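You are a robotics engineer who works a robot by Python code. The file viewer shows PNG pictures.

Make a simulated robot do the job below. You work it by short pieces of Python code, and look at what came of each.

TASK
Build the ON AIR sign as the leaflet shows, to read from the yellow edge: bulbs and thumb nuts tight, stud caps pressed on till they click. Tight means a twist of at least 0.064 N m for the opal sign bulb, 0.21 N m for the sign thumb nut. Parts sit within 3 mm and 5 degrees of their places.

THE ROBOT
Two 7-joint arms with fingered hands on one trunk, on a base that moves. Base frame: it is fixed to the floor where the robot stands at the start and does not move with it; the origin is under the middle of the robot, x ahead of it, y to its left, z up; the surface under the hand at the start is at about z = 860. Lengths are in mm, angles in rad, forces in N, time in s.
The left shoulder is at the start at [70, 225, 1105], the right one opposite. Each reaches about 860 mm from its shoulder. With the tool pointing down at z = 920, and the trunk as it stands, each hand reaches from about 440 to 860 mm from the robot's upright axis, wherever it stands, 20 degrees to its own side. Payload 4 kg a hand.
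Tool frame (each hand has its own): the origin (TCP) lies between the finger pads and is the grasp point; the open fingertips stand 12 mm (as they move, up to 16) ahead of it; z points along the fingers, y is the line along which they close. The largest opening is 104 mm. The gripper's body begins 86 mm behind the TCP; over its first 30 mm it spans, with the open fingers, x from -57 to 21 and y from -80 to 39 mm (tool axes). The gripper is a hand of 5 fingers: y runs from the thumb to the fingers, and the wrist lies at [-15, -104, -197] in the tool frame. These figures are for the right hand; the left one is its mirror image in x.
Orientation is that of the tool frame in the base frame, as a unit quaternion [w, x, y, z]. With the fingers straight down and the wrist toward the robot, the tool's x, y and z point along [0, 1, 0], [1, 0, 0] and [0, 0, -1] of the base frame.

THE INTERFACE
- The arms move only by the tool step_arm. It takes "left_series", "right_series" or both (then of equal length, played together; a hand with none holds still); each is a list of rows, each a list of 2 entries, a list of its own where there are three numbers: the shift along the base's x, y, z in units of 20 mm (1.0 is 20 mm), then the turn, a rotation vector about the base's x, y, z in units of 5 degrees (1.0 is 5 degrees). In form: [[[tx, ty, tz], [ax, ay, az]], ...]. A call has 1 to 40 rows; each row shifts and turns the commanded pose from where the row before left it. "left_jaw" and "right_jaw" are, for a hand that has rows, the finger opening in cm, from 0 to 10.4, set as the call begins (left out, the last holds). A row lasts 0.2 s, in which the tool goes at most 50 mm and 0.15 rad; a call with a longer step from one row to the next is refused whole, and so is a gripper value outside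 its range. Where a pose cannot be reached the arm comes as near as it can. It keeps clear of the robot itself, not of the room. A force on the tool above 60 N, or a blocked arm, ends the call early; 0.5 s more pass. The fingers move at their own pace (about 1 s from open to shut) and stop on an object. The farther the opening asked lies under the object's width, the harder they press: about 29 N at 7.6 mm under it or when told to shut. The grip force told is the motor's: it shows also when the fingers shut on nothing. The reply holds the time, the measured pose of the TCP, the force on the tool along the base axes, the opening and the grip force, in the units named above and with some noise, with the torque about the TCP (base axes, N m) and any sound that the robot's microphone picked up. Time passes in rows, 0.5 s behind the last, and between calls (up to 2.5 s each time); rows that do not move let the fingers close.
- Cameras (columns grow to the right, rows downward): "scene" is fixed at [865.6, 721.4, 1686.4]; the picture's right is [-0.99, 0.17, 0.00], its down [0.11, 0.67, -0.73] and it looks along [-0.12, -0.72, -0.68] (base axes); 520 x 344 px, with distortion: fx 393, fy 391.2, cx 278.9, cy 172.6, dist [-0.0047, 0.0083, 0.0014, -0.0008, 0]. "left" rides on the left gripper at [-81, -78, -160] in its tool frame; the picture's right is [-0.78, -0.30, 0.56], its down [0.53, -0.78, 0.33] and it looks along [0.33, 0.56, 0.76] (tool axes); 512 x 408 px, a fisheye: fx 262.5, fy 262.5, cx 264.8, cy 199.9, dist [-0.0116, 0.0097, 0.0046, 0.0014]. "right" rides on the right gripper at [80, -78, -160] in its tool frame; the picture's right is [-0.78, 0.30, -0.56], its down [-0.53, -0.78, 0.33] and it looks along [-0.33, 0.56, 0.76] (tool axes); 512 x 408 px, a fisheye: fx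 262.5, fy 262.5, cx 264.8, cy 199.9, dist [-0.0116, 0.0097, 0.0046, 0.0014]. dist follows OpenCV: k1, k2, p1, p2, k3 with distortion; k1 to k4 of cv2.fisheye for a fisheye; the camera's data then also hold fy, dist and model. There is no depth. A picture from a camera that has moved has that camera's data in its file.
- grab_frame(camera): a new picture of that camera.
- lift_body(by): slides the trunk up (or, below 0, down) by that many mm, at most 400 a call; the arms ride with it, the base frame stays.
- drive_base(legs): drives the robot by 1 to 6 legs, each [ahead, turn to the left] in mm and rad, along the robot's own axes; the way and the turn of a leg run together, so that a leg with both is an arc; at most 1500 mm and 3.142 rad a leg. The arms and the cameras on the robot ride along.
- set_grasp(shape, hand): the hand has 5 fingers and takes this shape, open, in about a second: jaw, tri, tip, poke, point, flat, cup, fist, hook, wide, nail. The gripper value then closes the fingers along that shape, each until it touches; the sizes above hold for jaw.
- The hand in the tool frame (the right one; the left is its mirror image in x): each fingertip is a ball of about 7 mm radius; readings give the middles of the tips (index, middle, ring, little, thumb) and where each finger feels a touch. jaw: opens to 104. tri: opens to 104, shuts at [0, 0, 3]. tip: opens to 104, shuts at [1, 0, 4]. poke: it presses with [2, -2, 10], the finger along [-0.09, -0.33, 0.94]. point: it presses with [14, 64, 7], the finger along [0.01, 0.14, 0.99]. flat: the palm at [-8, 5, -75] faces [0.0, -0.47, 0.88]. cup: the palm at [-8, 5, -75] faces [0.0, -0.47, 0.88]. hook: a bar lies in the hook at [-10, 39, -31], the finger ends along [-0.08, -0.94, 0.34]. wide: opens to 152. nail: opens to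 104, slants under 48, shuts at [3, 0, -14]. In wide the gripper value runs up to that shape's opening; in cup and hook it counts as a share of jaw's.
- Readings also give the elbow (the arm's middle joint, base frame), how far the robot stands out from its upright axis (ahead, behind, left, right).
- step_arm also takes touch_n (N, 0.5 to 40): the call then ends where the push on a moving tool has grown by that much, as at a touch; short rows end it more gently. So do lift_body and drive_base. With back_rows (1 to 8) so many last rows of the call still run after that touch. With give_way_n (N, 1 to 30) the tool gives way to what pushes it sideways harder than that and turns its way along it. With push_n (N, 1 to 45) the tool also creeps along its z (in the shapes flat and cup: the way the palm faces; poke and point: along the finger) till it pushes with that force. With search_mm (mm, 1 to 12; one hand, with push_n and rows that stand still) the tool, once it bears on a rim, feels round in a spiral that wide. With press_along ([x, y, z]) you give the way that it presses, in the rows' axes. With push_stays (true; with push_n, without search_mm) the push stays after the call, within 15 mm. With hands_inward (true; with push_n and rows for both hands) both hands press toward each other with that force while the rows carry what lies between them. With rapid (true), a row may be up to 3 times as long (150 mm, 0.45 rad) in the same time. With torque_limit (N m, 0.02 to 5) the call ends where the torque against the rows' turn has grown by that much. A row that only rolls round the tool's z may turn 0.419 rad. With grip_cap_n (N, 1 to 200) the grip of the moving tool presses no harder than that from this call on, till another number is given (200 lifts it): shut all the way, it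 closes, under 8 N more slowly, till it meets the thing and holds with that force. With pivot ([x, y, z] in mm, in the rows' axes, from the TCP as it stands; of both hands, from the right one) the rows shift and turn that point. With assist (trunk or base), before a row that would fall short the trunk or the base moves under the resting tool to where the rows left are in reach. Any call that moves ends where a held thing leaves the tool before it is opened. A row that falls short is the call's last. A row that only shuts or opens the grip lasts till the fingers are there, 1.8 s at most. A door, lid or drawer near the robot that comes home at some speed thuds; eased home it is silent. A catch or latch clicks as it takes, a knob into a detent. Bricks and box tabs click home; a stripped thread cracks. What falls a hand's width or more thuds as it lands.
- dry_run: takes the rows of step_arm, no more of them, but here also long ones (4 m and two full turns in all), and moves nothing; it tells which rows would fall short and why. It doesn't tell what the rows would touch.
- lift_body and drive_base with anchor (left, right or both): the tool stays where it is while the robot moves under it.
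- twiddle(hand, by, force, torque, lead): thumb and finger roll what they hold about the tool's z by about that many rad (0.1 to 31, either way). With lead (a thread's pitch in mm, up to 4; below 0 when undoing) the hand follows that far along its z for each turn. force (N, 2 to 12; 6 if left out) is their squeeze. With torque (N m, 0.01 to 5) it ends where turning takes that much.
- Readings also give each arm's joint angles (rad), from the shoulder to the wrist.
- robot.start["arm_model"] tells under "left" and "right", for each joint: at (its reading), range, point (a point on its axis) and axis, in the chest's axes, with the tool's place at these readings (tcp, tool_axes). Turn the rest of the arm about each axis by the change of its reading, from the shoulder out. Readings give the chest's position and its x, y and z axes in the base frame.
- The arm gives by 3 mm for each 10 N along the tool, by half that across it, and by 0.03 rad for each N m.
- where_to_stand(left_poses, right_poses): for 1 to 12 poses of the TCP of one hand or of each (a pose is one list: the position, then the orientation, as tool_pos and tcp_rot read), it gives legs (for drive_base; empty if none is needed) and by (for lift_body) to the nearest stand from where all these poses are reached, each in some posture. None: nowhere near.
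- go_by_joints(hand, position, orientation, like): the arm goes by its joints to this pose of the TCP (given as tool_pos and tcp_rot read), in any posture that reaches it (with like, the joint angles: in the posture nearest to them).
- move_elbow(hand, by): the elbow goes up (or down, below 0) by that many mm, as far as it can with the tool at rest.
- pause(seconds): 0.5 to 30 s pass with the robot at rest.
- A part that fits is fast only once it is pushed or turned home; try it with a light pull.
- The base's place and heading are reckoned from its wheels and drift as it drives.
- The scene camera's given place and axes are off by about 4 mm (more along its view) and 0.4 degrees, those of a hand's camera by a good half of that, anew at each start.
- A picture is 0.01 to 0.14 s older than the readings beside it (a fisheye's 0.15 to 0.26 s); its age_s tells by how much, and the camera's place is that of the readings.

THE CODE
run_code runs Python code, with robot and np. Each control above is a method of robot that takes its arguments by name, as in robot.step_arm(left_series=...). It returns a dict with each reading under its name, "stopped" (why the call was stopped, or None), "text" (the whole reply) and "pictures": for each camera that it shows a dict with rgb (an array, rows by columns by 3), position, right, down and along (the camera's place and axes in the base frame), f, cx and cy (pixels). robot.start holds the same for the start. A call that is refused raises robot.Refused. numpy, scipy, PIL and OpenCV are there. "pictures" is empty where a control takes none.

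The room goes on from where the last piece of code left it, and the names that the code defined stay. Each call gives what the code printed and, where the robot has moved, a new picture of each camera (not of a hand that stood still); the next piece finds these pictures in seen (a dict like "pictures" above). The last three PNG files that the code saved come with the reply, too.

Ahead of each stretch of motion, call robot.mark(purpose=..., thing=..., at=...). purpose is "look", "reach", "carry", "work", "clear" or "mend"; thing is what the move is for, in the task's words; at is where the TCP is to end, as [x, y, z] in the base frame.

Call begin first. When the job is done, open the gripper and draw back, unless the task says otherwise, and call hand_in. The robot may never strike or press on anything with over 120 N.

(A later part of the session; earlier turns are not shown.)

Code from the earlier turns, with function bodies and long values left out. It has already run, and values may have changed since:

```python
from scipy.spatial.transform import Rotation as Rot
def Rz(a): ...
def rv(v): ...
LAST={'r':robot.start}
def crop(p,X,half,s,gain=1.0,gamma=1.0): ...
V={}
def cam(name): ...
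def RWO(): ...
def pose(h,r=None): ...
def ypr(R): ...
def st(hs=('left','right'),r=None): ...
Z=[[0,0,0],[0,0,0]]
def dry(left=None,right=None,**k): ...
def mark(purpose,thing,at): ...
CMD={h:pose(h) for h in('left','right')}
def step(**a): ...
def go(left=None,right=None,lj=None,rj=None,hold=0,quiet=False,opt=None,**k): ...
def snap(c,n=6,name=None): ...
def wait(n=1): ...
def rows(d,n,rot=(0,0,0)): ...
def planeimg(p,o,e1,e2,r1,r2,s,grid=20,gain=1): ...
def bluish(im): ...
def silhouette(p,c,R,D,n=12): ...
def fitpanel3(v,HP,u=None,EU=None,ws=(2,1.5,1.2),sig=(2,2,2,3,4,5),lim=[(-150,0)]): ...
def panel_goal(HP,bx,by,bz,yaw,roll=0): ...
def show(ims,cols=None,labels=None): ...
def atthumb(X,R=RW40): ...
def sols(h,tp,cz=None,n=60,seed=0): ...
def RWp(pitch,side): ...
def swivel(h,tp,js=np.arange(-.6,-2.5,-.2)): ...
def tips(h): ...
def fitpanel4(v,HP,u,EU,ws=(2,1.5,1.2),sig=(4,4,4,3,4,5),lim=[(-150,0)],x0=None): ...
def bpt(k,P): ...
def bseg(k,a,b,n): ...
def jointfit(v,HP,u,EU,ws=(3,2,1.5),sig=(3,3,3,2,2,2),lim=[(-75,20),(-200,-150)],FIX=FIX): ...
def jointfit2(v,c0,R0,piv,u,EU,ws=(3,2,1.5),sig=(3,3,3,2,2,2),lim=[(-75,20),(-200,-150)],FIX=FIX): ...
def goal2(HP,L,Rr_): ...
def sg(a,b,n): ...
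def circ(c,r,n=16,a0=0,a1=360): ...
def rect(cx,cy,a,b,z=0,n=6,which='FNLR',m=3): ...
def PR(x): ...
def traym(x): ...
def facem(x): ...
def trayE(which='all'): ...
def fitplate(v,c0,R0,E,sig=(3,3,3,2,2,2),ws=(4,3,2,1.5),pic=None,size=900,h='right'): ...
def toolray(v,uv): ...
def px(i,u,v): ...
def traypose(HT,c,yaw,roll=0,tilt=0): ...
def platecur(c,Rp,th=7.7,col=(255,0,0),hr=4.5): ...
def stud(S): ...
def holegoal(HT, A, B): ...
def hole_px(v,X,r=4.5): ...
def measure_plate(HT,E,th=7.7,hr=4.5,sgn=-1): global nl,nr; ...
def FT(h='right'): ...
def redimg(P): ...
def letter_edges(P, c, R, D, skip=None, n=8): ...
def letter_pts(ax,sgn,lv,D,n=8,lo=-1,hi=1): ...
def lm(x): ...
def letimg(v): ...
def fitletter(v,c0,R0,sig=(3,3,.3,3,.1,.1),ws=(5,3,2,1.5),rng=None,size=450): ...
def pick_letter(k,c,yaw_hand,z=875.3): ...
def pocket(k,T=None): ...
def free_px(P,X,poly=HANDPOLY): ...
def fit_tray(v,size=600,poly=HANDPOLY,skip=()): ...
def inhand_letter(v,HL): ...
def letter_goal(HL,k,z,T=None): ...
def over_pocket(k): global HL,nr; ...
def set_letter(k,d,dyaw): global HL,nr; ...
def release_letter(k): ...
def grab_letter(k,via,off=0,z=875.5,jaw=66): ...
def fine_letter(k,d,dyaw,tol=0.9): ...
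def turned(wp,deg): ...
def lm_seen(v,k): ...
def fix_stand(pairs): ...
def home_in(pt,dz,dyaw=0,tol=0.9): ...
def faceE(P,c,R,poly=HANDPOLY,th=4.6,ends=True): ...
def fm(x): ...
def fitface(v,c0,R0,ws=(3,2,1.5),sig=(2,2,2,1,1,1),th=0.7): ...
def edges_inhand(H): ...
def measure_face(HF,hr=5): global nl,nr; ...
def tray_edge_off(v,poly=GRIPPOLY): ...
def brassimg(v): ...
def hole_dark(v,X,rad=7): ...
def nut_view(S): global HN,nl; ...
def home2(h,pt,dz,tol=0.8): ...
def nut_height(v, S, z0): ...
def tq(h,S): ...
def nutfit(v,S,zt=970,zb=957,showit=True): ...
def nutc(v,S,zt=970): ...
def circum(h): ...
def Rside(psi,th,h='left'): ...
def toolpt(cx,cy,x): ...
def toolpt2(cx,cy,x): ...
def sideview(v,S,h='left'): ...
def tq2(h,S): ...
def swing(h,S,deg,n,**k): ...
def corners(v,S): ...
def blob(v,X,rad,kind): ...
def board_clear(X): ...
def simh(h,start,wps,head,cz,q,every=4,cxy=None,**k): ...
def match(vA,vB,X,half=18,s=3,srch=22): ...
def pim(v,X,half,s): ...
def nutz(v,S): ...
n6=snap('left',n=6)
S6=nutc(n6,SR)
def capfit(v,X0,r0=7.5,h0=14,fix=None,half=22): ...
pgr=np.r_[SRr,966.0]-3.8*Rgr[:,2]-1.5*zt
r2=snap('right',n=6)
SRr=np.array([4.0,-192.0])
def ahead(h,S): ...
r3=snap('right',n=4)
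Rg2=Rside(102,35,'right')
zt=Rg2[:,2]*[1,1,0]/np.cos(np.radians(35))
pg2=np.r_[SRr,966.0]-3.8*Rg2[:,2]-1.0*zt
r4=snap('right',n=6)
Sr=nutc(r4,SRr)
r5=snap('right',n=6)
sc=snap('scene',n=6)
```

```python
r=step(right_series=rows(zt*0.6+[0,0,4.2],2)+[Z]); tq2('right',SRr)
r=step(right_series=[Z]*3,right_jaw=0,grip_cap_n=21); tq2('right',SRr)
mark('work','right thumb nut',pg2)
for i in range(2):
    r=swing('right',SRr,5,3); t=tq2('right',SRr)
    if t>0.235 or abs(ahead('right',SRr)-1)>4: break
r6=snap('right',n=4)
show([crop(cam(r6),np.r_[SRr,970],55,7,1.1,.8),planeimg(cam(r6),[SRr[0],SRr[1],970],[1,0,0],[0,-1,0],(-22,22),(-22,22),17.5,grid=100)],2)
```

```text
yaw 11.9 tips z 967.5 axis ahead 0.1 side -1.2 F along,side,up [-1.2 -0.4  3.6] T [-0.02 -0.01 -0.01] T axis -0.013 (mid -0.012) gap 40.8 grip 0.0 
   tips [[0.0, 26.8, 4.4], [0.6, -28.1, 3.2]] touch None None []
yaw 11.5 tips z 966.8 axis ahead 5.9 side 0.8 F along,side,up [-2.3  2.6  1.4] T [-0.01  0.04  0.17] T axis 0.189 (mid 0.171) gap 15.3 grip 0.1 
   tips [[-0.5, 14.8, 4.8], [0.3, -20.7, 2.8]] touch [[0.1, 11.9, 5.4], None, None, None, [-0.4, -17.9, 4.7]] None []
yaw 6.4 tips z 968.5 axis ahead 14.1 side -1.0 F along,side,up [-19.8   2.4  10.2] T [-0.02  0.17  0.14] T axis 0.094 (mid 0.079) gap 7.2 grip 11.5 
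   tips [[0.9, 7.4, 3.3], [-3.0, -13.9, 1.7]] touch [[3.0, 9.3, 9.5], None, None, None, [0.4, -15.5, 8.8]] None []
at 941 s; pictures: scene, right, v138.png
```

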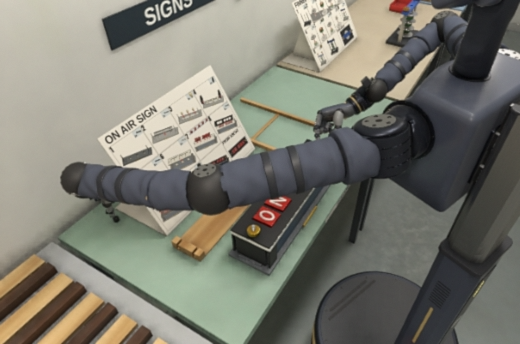

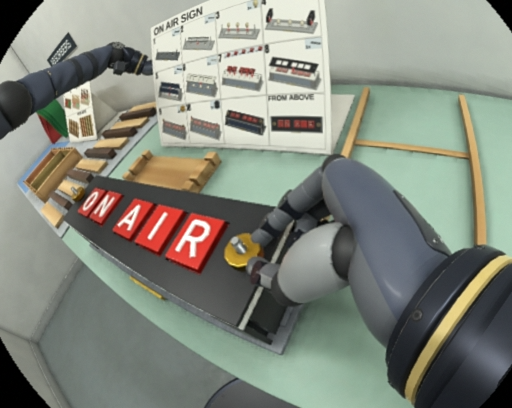

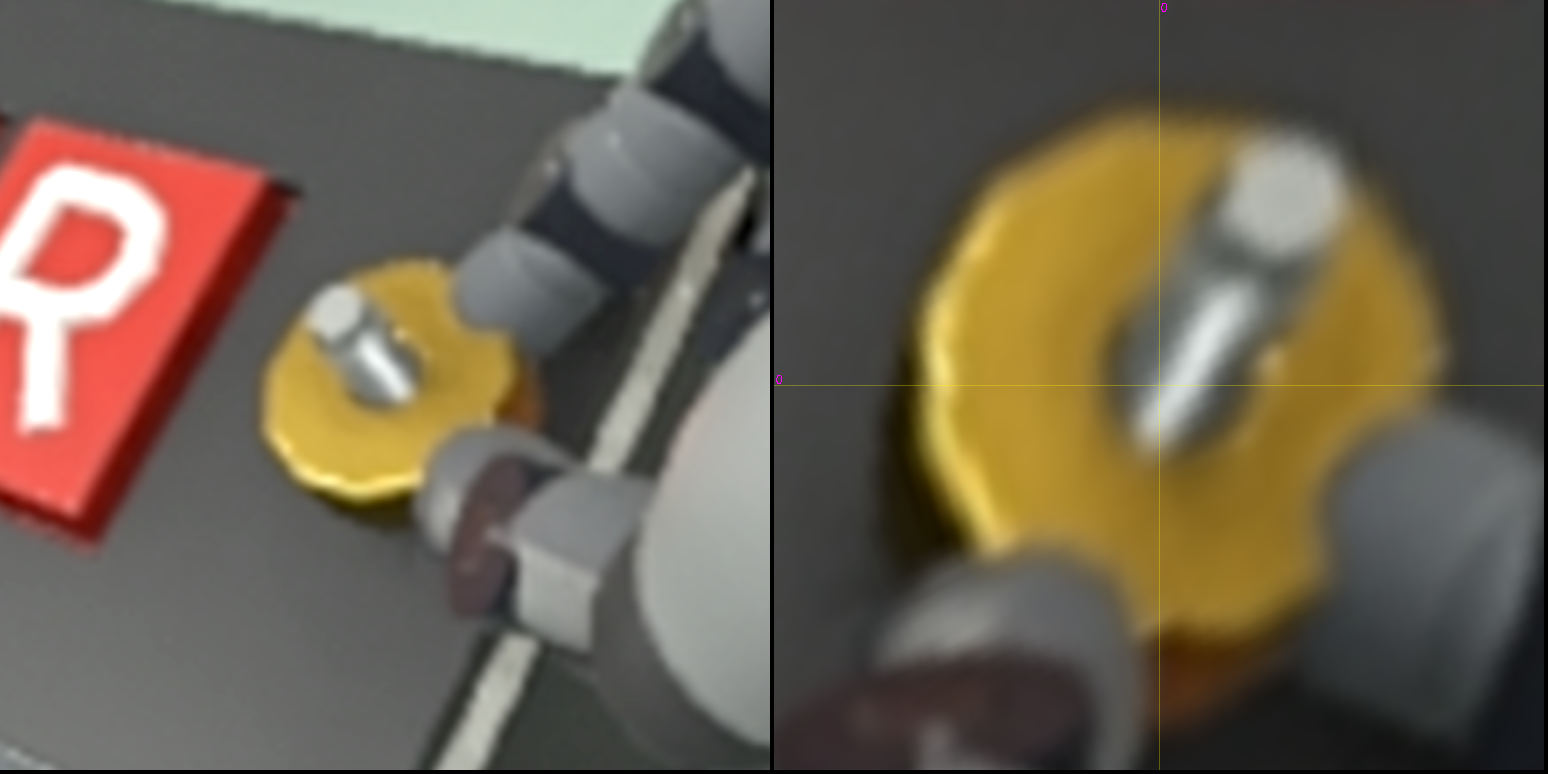

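```python
mark('mend','right thumb nut',pg2)
r=step(right_series=[Z]*2,right_jaw=4.0); tq2('right',SRr)
Rg3=Rside(90,20,'right'); zt=np.array([0,1.,0]); pg3=np.r_[SRr,966.8]-3.8*Rg3[:,2]-0.3*zt
q=simh('right',CMD['right'],[(pg3,Rg3),(pg3,Rside(58,20,'right'))],-21.5,1216,LAST['r']['right_joint angles'],every=2)
dry(right=[(pg3,Rg3),(pg3,Rside(58,20,'right'))])
print(CMD['right'][0],pose('right')[0],pg3)
```

```text
yaw 5.8 tips z 971.2 axis ahead 15.1 side -10.4 F along,side,up [-0.5 -1.2  0. ] T [ 0.    0.   -0.01] T axis -0.038 (mid -0.014) gap 41.7 grip 0.0 
   tips [[0.2, 27.5, 4.4], [-0.6, -29.1, 3.0]] touch [None, None, None, None, [2.6, -23.7, 6.4]] None []
0 [   4. -196.  967.] [ 1.47  0.68 -2.02  2.18 -0.01 -0.26  2.51] 0.0 elb [-198. -642. 1180.] wr [ -82. -379. 1062.] board [418. 256. 400.]
2 [   4. -196.  968.] [ 1.17  0.76 -1.81  2.18 -0.15 -0.26  2.56] 0.0 elb [-239. -649. 1114.] wr [ -99. -384. 1033.] board [421. 256. 405.]
4 [   4. -196.  968.] [ 0.91  0.77 -1.64  2.27 -0.29 -0.52  2.6 ] 0.0 elb [-271. -638. 1061.] wr [-138. -360. 1022.] board [439. 256. 420.]
6 [   4. -196.  968.] [ 0.75  0.7  -1.59  2.35 -0.42 -0.86  2.61] 0.0 elb [-279. -615. 1022.] wr [-172. -323. 1022.] board [457. 256. 432.]
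8 [   4. -196.  968.] [ 0.68  0.64 -1.59  2.37 -0.49 -1.03  2.61] 0.0 elb [-279. -597. 1001.] wr [-185. -302. 1022.] board [464. 256. 437.]
9 rows: every row is in reach
right fingertips at the last pose, as now bent (base frame): [[582.0, -175.0, 967.0], [524.0, -161.0, 977.0], [511.0, -162.0, 964.0], [500.0, -163.0, 955.0], [564.0, -121.0, 968.0]]
[   3.98603758 -195.7457596   967.37959046] [  16.98533965 -208.81560241  973.5       ] [   4.         -195.87083196  968.09967654]
at 945 s; pictures: scene, right
```

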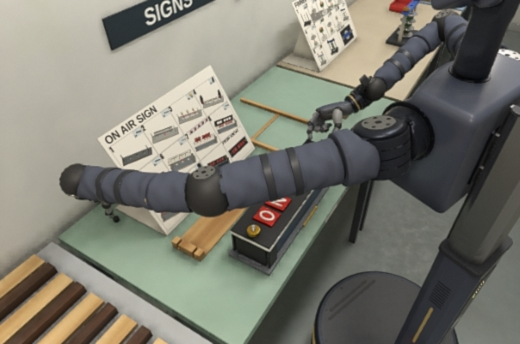

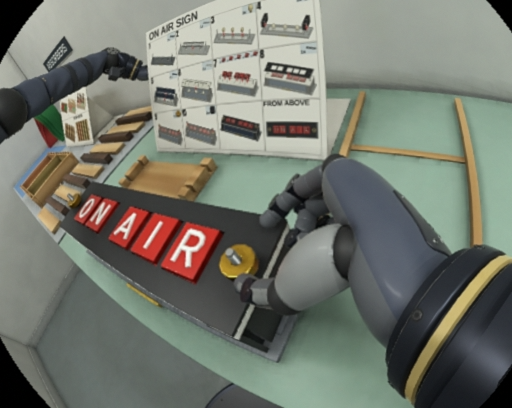

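```python
Rg3=Rside(84,20,'right'); zt=Rg3[:,2]*[1,1,0]/np.cos(np.radians(20)); pg3=np.r_[SRr,966.8]-3.8*Rg3[:,2]-0.3*zt
dry(right=[(pg3,Rg3),(pg3,Rside(50,20,'right'))])
mark('reach','right thumb nut',pg3)
r=go(right=[(pg3-zt*4+[0,0,3],Rside(90,27,'right')),(pg3,Rg3)],w=.07,hold=2); tq2('right',SRr)
r7=snap('right',n=6); Sr=nutc(r7,SRr); sideview(r7,Sr,'right')
```

```text
10 rows: every row is in reach
right fingertips at the last pose, as now bent (base frame): [[578.0, -176.0, 968.0], [523.0, -154.0, 977.0], [510.0, -153.0, 964.0], [499.0, -153.0, 955.0], [568.0, -121.0, 968.0]]
right p [   4.  -196.3  970.5] ypr [-6.  -0.  70.2] F [-0.4  0.2 -0.5] T [0.   0.   0.01] gap 40.0 grip 0.1 elb [-262. -647. 1073.] q [ 0.98  0.78 -1.68  2.22 -0.24 -0.36  2.58]
  stopped: None | clock: 946.5 | left_mean force: [0.16, 0.32, -0.09] | right_mean force: [0.19, -0.12, -0.07] | right joints allow a turn about the tool's z of: [2.967, -6.283] | chest z 1216.0
yaw -6.0 tips z 969.4 axis ahead 0.9 side -0.4 F along,side,up [ 0.1 -0.4 -0.5] T [0.   0.   0.01] T axis 0.008 (mid 0.009) gap 40.0 grip 0.1 
   tips [[0.2, 27.5, 4.4], [0.0, -27.7, 2.8]] touch None None []
nut [   6.9 -189.1] in tool [2.1 2.1 7.2] n 31 rms 1.72
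tips z [969.2 969.6] axis ahead of tips 4.1 toward index 2.2
at 947 s; pictures: scene, right, v139.png
```

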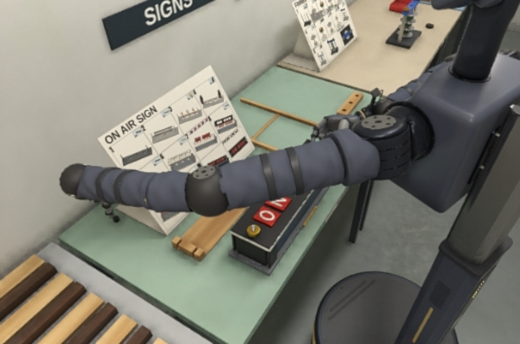

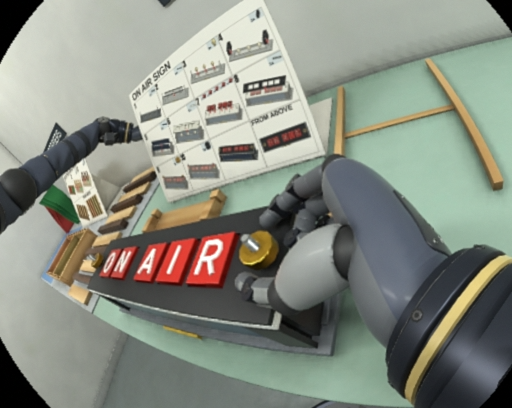

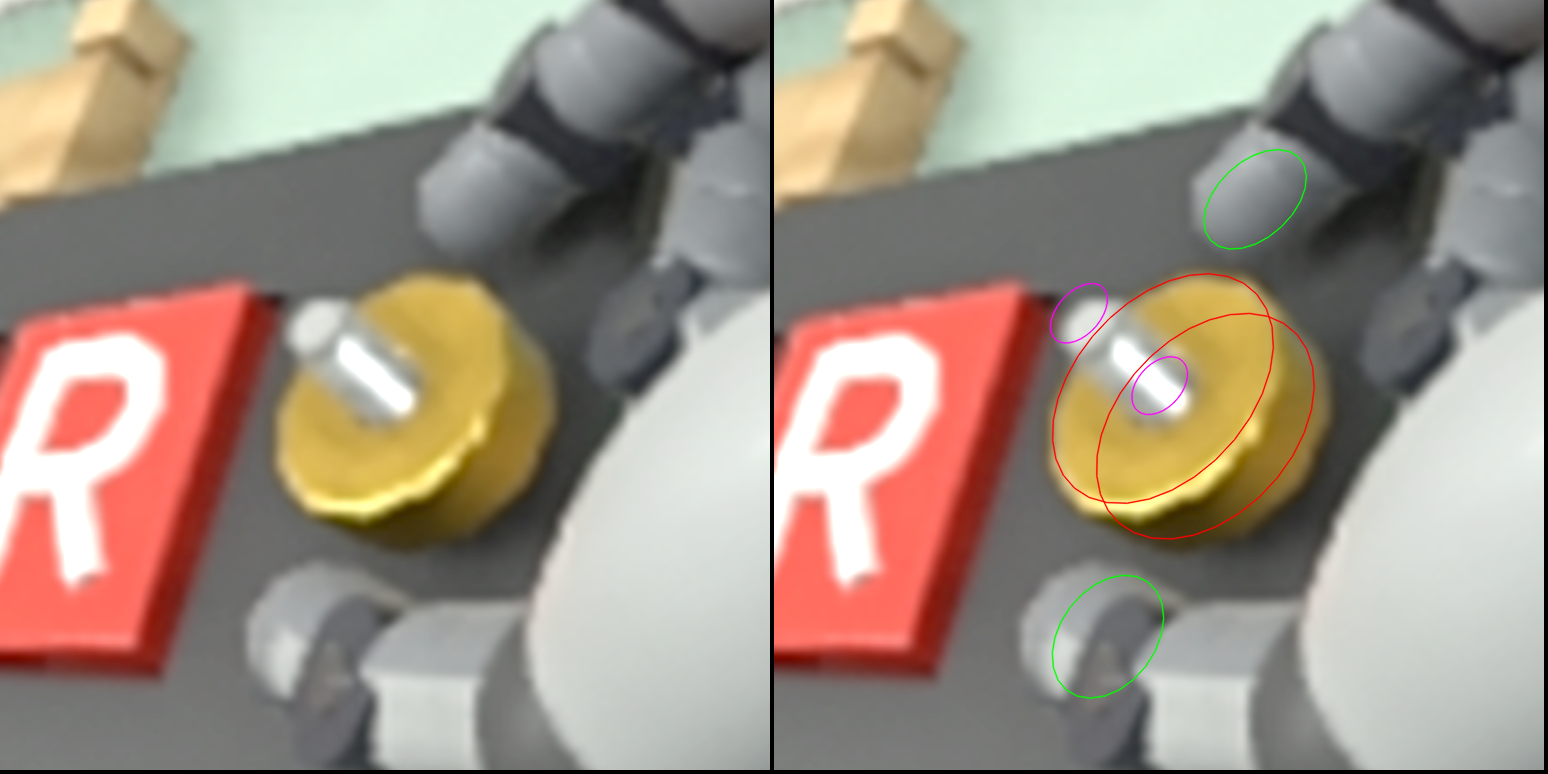

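```python
r=step(right_series=rows(zt*1.3+[0.5,0,-1.0],1)+[Z]*2); tq2('right',SRr); print(CMD['right'][0]-pose('right')[0])
r8=snap('right',n=6)
def topfit(v,S,zt_=970):
    # nut centre from the stud's root and the top face's far outline, shown for checking by eye
    return planeimg(cam(v),[S[0],S[1],zt_],[1,0,0],[0,-1,0],(-36,36),(-25,25),11,grid=5)
p,R=pose('right'); T=[p+R@np.array(r['right_fingertips'][i]) for i in (0,4)]; print('tips rel',np.round(np.array(T)-np.r_[SRr,0],1))
show([topfit(r8,SRr),topfit(r2,SRr)],2)
p,R=V[r2]['pose']; print('r2 tips rel',np.round(np.array([p+R@np.array(V[r2]['r']['right_fingertips'][i]) for i in (0,4)])-np.r_[SRr,0],1))
```

```text
yaw -5.8 tips z 968.3 axis ahead -1.2 side -1.2 F along,side,up [-0.7 -0.3 -0.6] T [0.   0.01 0.  ] T axis -0.001 (mid -0.001) gap 40.0 grip 0.1 
   tips [[0.2, 27.5, 4.4], [0.0, -27.7, 2.8]] touch None None []
[-0.80452824 -0.25626171 -2.30032346]
tips rel [[ 28.8  -0.9 968.1]
 [-26.3   3.1 968.5]]
r2 tips rel [[ 28.1   7.3 966.3]
 [-25.9  -9.6 966.7]]
at 947 s; pictures: scene, v140.png
```

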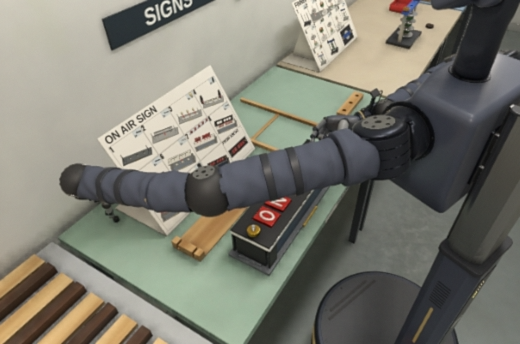

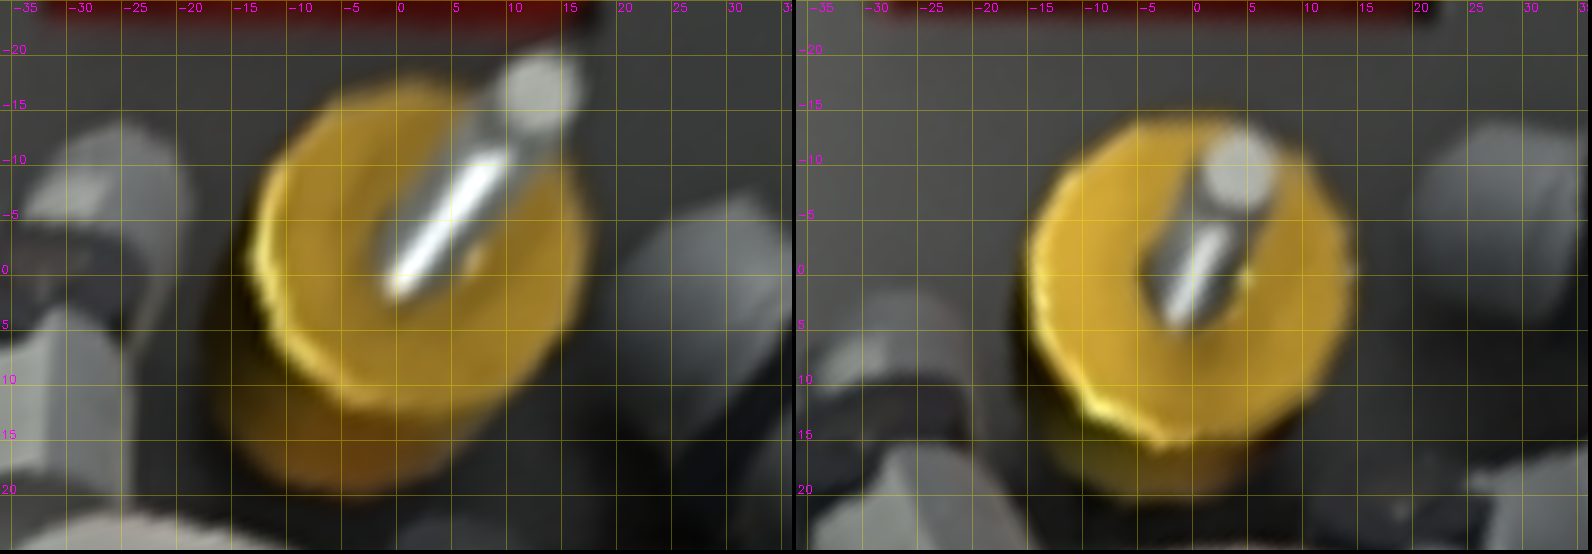

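```python
def swingrows(h,S,deg,n):
    c=np.r_[S[:2],0]-np.r_[pose(h)[0][:2],0]; out=[]
    for i in range(n):
        a0,a1=np.radians([-deg*i/n,-deg*(i+1)/n]); out+=rows(-(Rz(a1)-Rz(a0))@c,1,[0,0,-deg/n])
    return out
SRp=SRr+[1,1]
mark('work','right thumb nut',pg3)
r=step(right_series=[Z]*2+swingrows('right',SRp,30,10),right_jaw=0,grip_cap_n=200,torque_limit=0.24); tq2('right',SRp); st('right')
r9=snap('right',n=4)
show([crop(cam(r9),np.r_[SRp,970],55,7,1.1,.8),planeimg(cam(r9),[SRp[0],SRp[1],970],[1,0,0],[0,-1,0],(-22,22),(-22,22),17.5,grid=100)],2)
```

```text
yaw -35.9 tips z 967.1 axis ahead -0.2 side 0.5 F along,side,up [ 0.7 -2.2 -0.3] T [0.   0.03 0.11] T axis 0.104 (mid 0.104) gap 19.6 grip 28.4 
   tips [[0.6, 17.2, 3.7], [-0.2, -19.6, 2.4]] touch [[0.3, 13.8, 3.2], None, None, None, [0.5, -14.6, 2.3]] None []
right p [   4.  -193.6  968. ] ypr [-35.9  -0.3  69.8] F [-1.4  1.8 -0.3] T [0.   0.03 0.11] gap 19.6 grip 28.4 elb [-281. -582.  980.] q [ 0.62  0.59 -1.57  2.37 -0.54 -1.13  2.59]
  stopped: None | clock: 951.2 | right_touch: [[0.3, 13.8, 3.2], -, -, -, [0.5, -14.6, 2.3]] | right joints allow a turn about the tool's z of: [1.745, -5.411] | chest z 1217.6
at 951 s; pictures: scene, right, v141.png
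```

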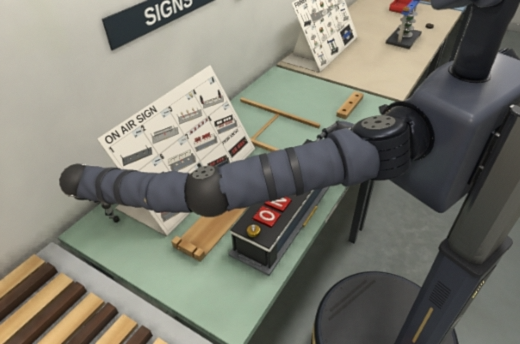

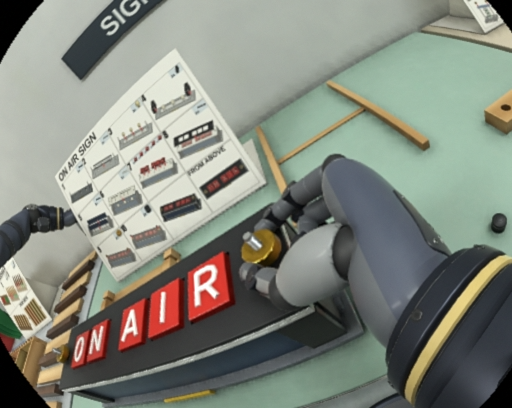

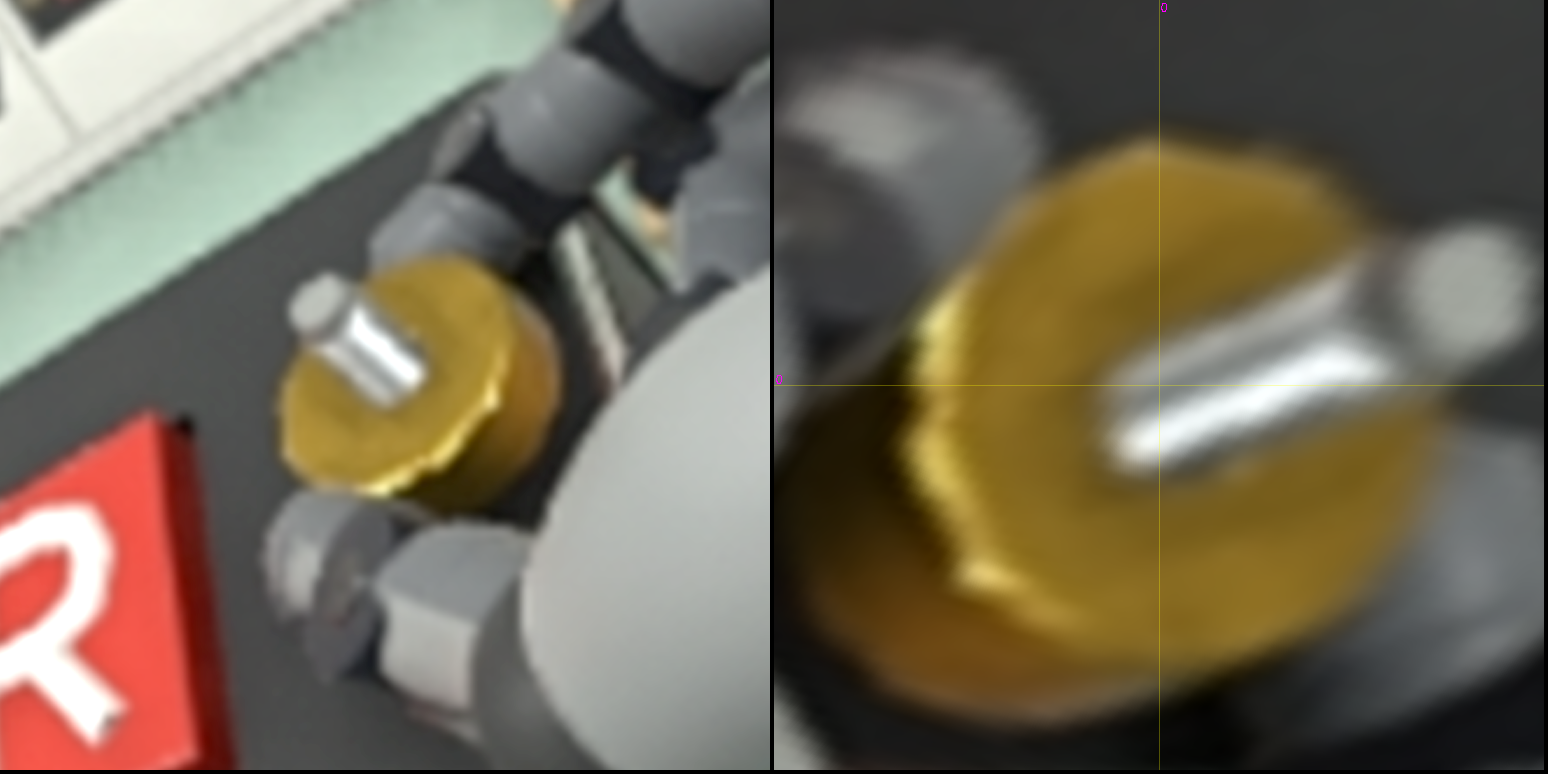

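```python
for d in (10,20,30):
    print(d,robot.dry_run(right_series=swingrows('right',SRp,d,int(d/2.5)))['text'].split('\n')[0])
q=simh('right',CMD['right'],[(CMD['right'][0],Rside(28,20,'right'))],-21.5,1216,LAST['r']['right_joint angles'],every=1)
```

```text
10 every row is in reach
20 every row is in reach
30 every row is in reach
0 [   3. -194.  967.] [ 0.6   0.57 -1.57  2.37 -0.57 -1.18  2.59] 0.0 elb [-284. -575.  977.] wr [-197. -279. 1021.] board [469. 257. 441.]
1 [   3. -194.  967.] [ 0.55  0.52 -1.56  2.37 -0.62 -1.28  2.58] 0.0 elb [-284. -559.  964.] wr [-203. -264. 1021.] board [472. 257. 443.]
2 [   3. -194.  967.] [ 0.5   0.44 -1.56  2.35 -0.7  -1.42  2.57] 0.0 elb [-283. -533.  946.] wr [-210. -240. 1021.] board [476. 257. 445.]
3 [   3. -194.  967.] [ 0.45  0.36 -1.56  2.31 -0.78 -1.55  2.55] 0.0 elb [-283. -505.  931.] wr [-214. -216. 1021.] board [478. 257. 446.]
4 [   3. -194.  967.] [ 0.42  0.3  -1.56  2.29 -0.84 -1.62  2.55] 0.0 elb [-283. -486.  923.] wr [-215. -200. 1021.] board [478. 257. 446.]
5 [   3. -194.  967.] [ 0.4   0.27 -1.56  2.27 -0.87 -1.66  2.54] 0.0 elb [-282. -477.  919.] wr [-215. -191. 1021.] board [478. 257. 446.]
at 951 s; pictures: scene
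```

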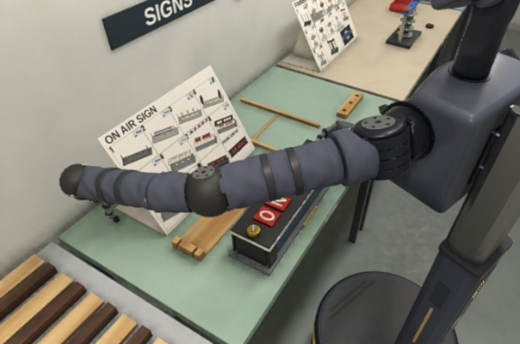

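```python
r=step(right_series=swingrows('right',SRp,10,4),torque_limit=0.14); tq2('right',SRp)
r10=snap('right',n=4)
show([crop(cam(r10),np.r_[SRp,970],55,7,1.1,.8),planeimg(cam(r10),[SRp[0],SRp[1],970],[1,0,0],[0,-1,0],(-22,22),(-22,22),17.5,grid=100)],2)
```

```text
yaw -45.7 tips z 967.2 axis ahead -0.7 side 0.3 F along,side,up [ 2.4 -0.9  0. ] T [-0.01  0.02  0.16] T axis 0.161 (mid 0.161) gap 19.3 grip 29.7 
   tips [[0.5, 16.5, 4.3], [-0.2, -19.6, 2.4]] touch [[-0.4, 13.9, 3.3], None, None, None, [-1.5, -15.0, 2.2]] None []
at 952 s; pictures: scene, right, v142.png
```

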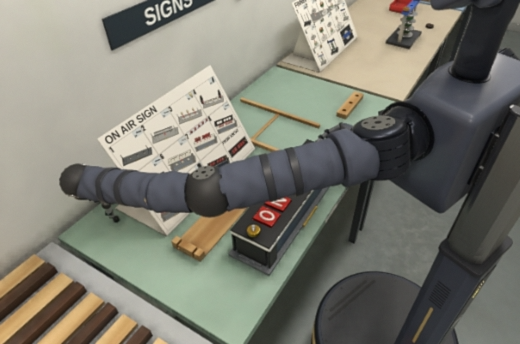

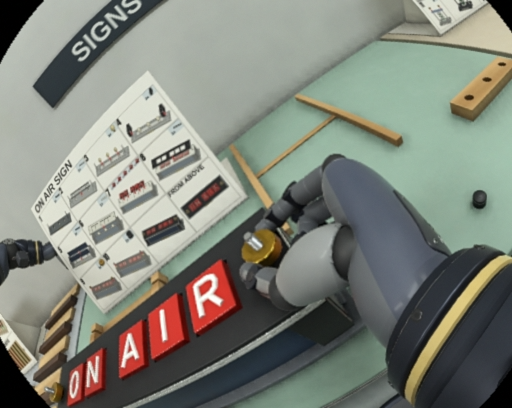

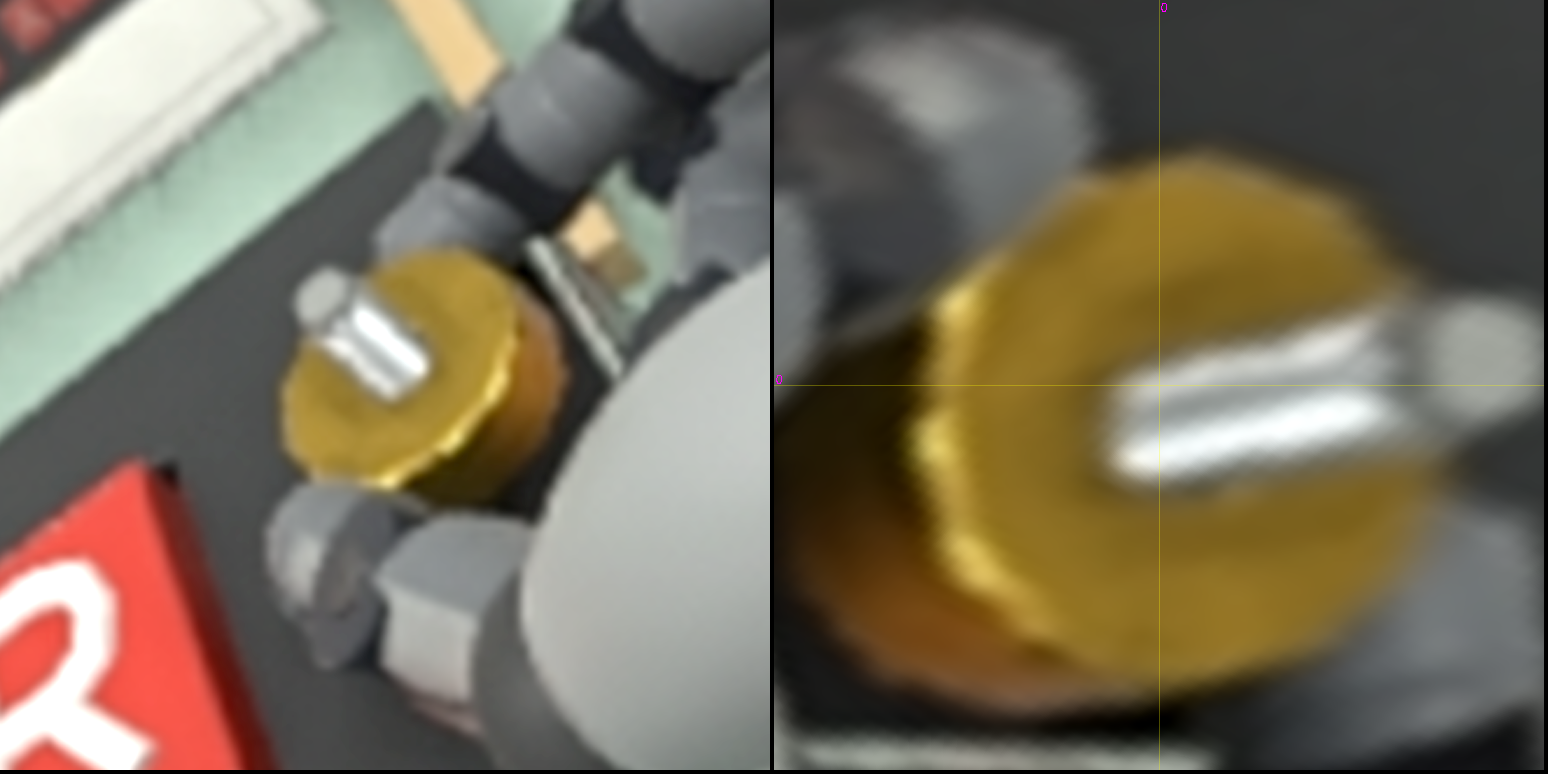

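```python
p0,R0=CMD['right']; psi0=ypr(pose('right')[1])[0]+90; print(p0,pose('right')[0],psi0, np.round(Rside(psi0,20,'right')-R0,2))
piv=p0+R0@np.array([0,-1.2,3.3]); out=[]; pp,RR=p0,R0; M=RWO()
for i in range(1,7):
    Rn=Rz(np.radians(-15*i/6))@R0@rv([0,np.radians(-13*i/6),0]); pn=piv-Rn@np.array([0,-1.2,3.3])+[0,0,0.3*i/6]
    out.append([(M@(pn-pp)/20).tolist(),(M@np.degrees(Rot.from_matrix(Rn@RR.T).as_rotvec())/5).tolist()]); pp,RR=pn,Rn
print('end pitch',np.degrees(np.arcsin(-RR[2,2])), robot.dry_run(right_series=out)['text'])
```

```text
[   2.13369624 -193.91128624  967.09967654] [   4.09810362 -193.65185791  968.2       ] 44.33548620286211 [[-0.  0. -0.]
 [ 0.  0.  0.]
 [ 0. -0. -0.]]
end pitch 32.99999999999987 right hand would fall short: row 2, 3, 4, 5, 6 (row 2: the arm would meet the robot's body; short by 0.0 mm and 0.052 rad; the last pose is in reach with the trunk moved by 100.0 mm; with assist the robot looks for a place from which the rows are in reach)
right fingertips at the last pose, as now bent (base frame): [[570.0, -164.0, 967.0], [518.0, -135.0, 993.0], [504.0, -129.0, 983.0], [494.0, -126.0, 976.0], [576.0, -128.0, 968.0]]
at 952 s; pictures: scene
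```

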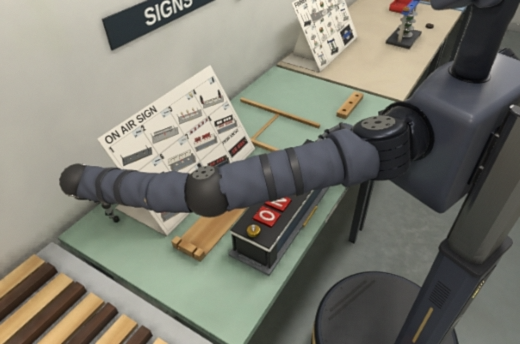

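```python
print(LAST['r']['right_fingertips'])
r=step(right_series=swingrows('right',SRp,9,4),torque_limit=0.1); tq2('right',SRp)
r11=snap('right',n=4)
show([crop(cam(r11),np.r_[SRp,970],55,7,1.1,.8),planeimg(cam(r11),[SRp[0],SRp[1],970],[1,0,0],[0,-1,0],(-22,22),(-22,22),17.5,grid=100)],2)
```

```text
[[0.5, 16.5, 4.3], [-9.0, -2.6, -58.0], [-25.7, -4.7, -65.4], [-37.2, -5.4, -69.3], [-0.2, -19.6, 2.4]]
yaw -47.4 tips z 967.0 axis ahead -0.8 side 0.2 F along,side,up [ 1.7 -0.6  0.7] T [-0.02  0.02  0.17] T axis 0.171 (mid 0.171) gap 19.3 grip 28.8 
   tips [[0.5, 16.5, 4.3], [-0.2, -19.6, 2.4]] touch [[-0.4, 14.8, 2.7], None, None, None, [0.2, -14.8, 1.8]] None []
at 953 s; pictures: scene, v143.png
```

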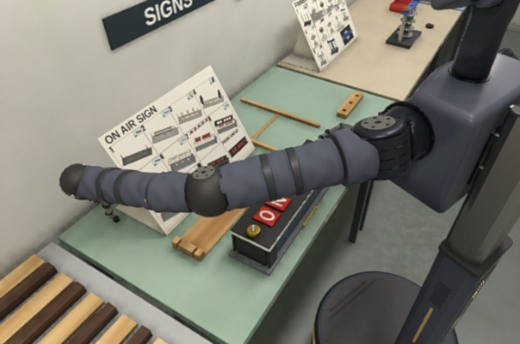

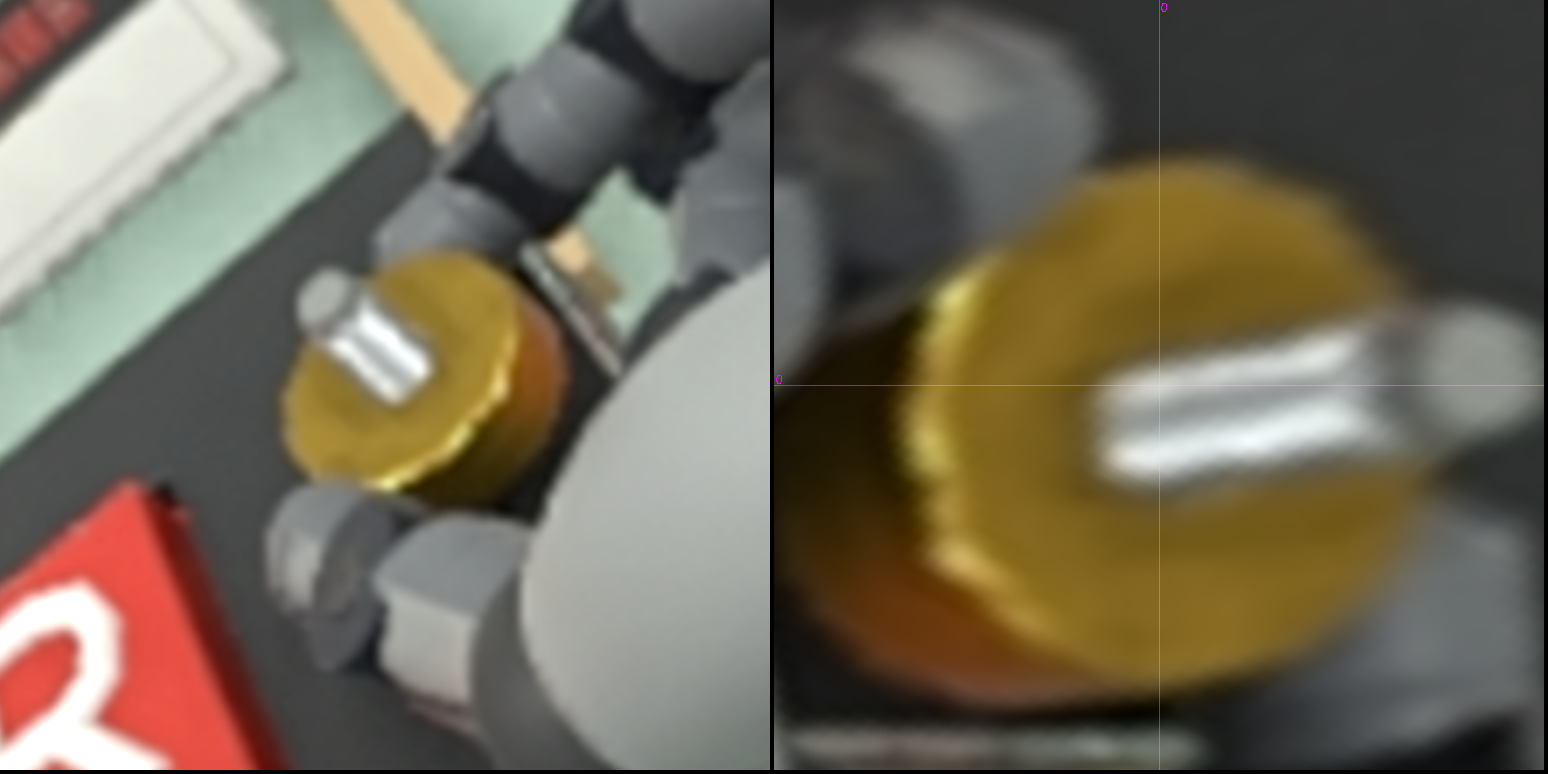

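```python
st('right')
mark('reach','right thumb nut',pg3)
pC=CMD['right'][0].copy()
r=step(right_series=[Z]*2,right_jaw=3.8); tq2('right',SRp); st('right')
psi=ypr(pose('right')[1])[0]+90; CMD['right']=(pC,Rside(psi,20,'right'))
r=step(right_series=swingrows('right',SRp,-(80-psi),6)+[Z]*2); tq2('right',SRp); st('right'); print(CMD['right'][0]-pose('right')[0])
r12=snap('right',n=6)
p,R=pose('right'); print('tips rel',np.round(np.array([p+R@np.array(r['right_fingertips'][i]) for i in (0,4)])-np.r_[SRr,0],1))
show([topfit(r12,SRr),topfit(r8,SRr)],2)
```

```text
right p [   4.2 -193.6  968. ] ypr [-47.4  -0.   69.8] F [0.9 1.6 0.7] T [-0.02  0.02  0.17] gap 19.3 grip 28.8 elb [-279. -540.  950.] q [ 0.51  0.45 -1.57  2.35 -0.68 -1.39  2.56]
  stopped: None | clock: 953.2 | right_touch: [[-0.4, 14.8, 2.7], -, -, -, [0.2, -14.8, 1.8]] | right joints allow a turn about the tool's z of: [0.0, -5.061] | chest z 1217.1
yaw -47.6 tips z 967.1 axis ahead 1.4 side -0.1 F along,side,up [-0.1  0.4 -0.4] T [ 0.02  0.04 -0.02] T axis -0.018 (mid -0.019) gap 40.7 grip 0.2 
   tips [[-0.4, 26.9, 4.0], [0.3, -27.1, 2.8]] touch None None []
right p [   1.7 -194.2  968.3] ypr [-47.6  -0.1  70. ] F [ 0.2 -0.4 -0.4] T [ 0.02  0.04 -0.02] gap 40.7 grip 0.2 elb [-280. -537.  950.] q [ 0.5   0.45 -1.57  2.36 -0.69 -1.4   2.56]
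  stopped: None | clock: 954.8 | left_mean force: [-0.07, 0.05, -0.2] | right_mean force: [0.48, 0.18, 0.04] | right joints allow a turn about the tool's z of: [0.0, -5.061] | chest z 1215.9
yaw -9.8 tips z 966.9 axis ahead 0.9 side -2.3 F along,side,up [ 0.4  0.2 -0.1] T [ 0.01  0.01 -0.01] T axis -0.008 (mid -0.009) gap 40.7 grip 0.1 
   tips [[-0.4, 26.9, 4.0], [0.3, -27.1, 2.8]] touch None None []
right p [   6.6 -195.4  968.1] ypr [-9.8  0.  70.1] F [ 0.3  0.4 -0.1] T [ 0.01  0.01 -0.01] gap 40.7 grip 0.1 elb [-271. -639. 1058.] q [ 0.9   0.77 -1.62  2.25 -0.25 -0.46  2.55]
  stopped: None | clock: 956.5 | left_mean force: [-0.02, 0.15, 0.27] | right_mean force: [0.47, 0.09, -0.44] | right joints allow a turn about the tool's z of: [2.967, -6.283] | chest z 1217.9
[-2.25604825  0.3552088  -1.00032346]
tips rel [[ 29.8  -4.4 966.4]
 [-23.6   3.9 967.4]]
at 957 s; pictures: scene, right, v144.png
```

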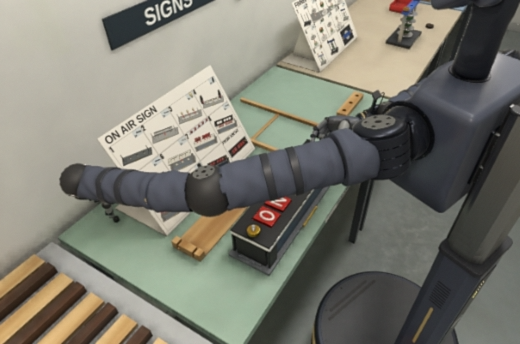

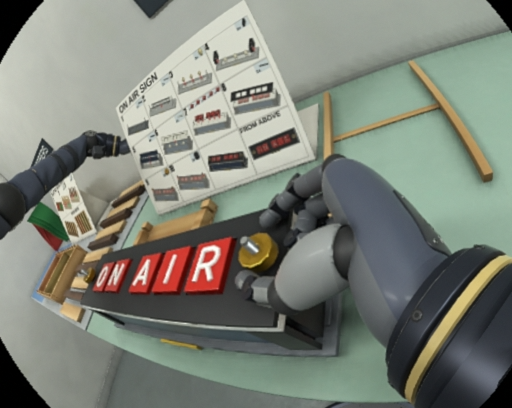

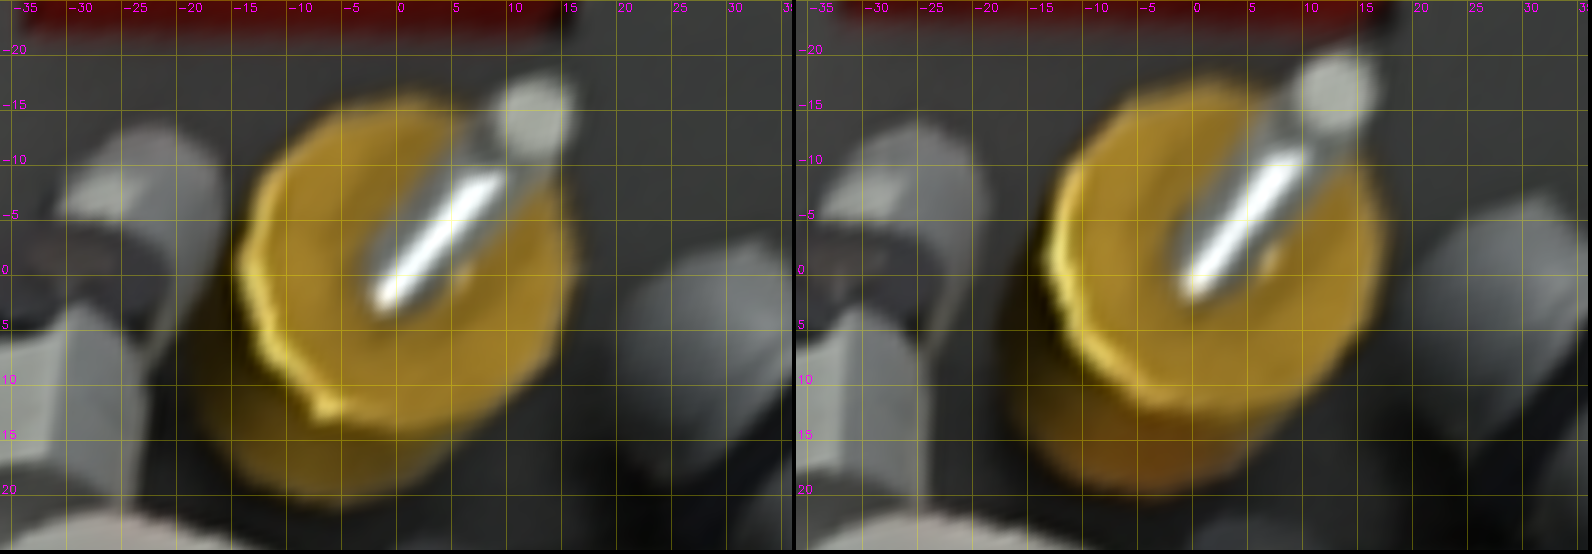

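```python
mark('work','right thumb nut',pg3)
c_=np.r_[SRp,0]-np.r_[CMD['right'][0][:2],0]; out=[]
for i in range(10):
    a0,a1=np.radians([-2.8*i,-2.8*(i+1)]); out+=rows(-(Rz(a1)-Rz(a0))@c_,1,[0,0,-2.8])
r=step(right_series=[Z]*2+out,right_jaw=0,grip_cap_n=200,torque_limit=0.24); tq2('right',SRp); st('right')
r13=snap('right',n=4)
show([crop(cam(r13),np.r_[SRp,970],55,7,1.1,.8),planeimg(cam(r13),[SRp[0],SRp[1],970],[1,0,0],[0,-1,0],(-22,22),(-22,22),17.5,grid=100)],2)
```

```text
yaw -35.0 tips z 965.5 axis ahead -0.9 side 1.2 F along,side,up [ 4.7  1.1 -1.1] T [-0.09 -0.08  0.13] T axis 0.133 (mid 0.139) gap 20.0 grip 28.9 
   tips [[0.4, 16.7, 3.9], [-0.9, -19.6, 1.3]] touch [[-0.5, 13.0, 3.2], None, None, None, [-0.3, -16.4, 1.0]] stopped in row 12 (right hand): the torque grew by the amount asked; the commanded pose is now the measured one []
right p [   4.4 -192.3  966.6] ypr [-35.   -0.2  69.9] F [ 3.6  3.2 -1.1] T [-0.09 -0.08  0.13] gap 20.0 grip 28.9 elb [-282. -585.  986.] q [ 0.62  0.59 -1.56  2.37 -0.52 -1.11  2.58]
  stopped: stopped in row 12 (right hand): the torque grew by the amount asked; the commanded pose is now the measured one | clock: 962.3 | right_touch: [[-0.5, 13.0, 3.2], -, -, -, [-0.3, -16.4, 1.0]] | right joints allow a turn about the tool's z of: [1.745, -5.411] | stopped in row 12 (right hand): the torque grew by the amount asked; the commanded pose is now the measured one | chest z 1217.7
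at 962 s; pictures: scene, right, v145.png
```

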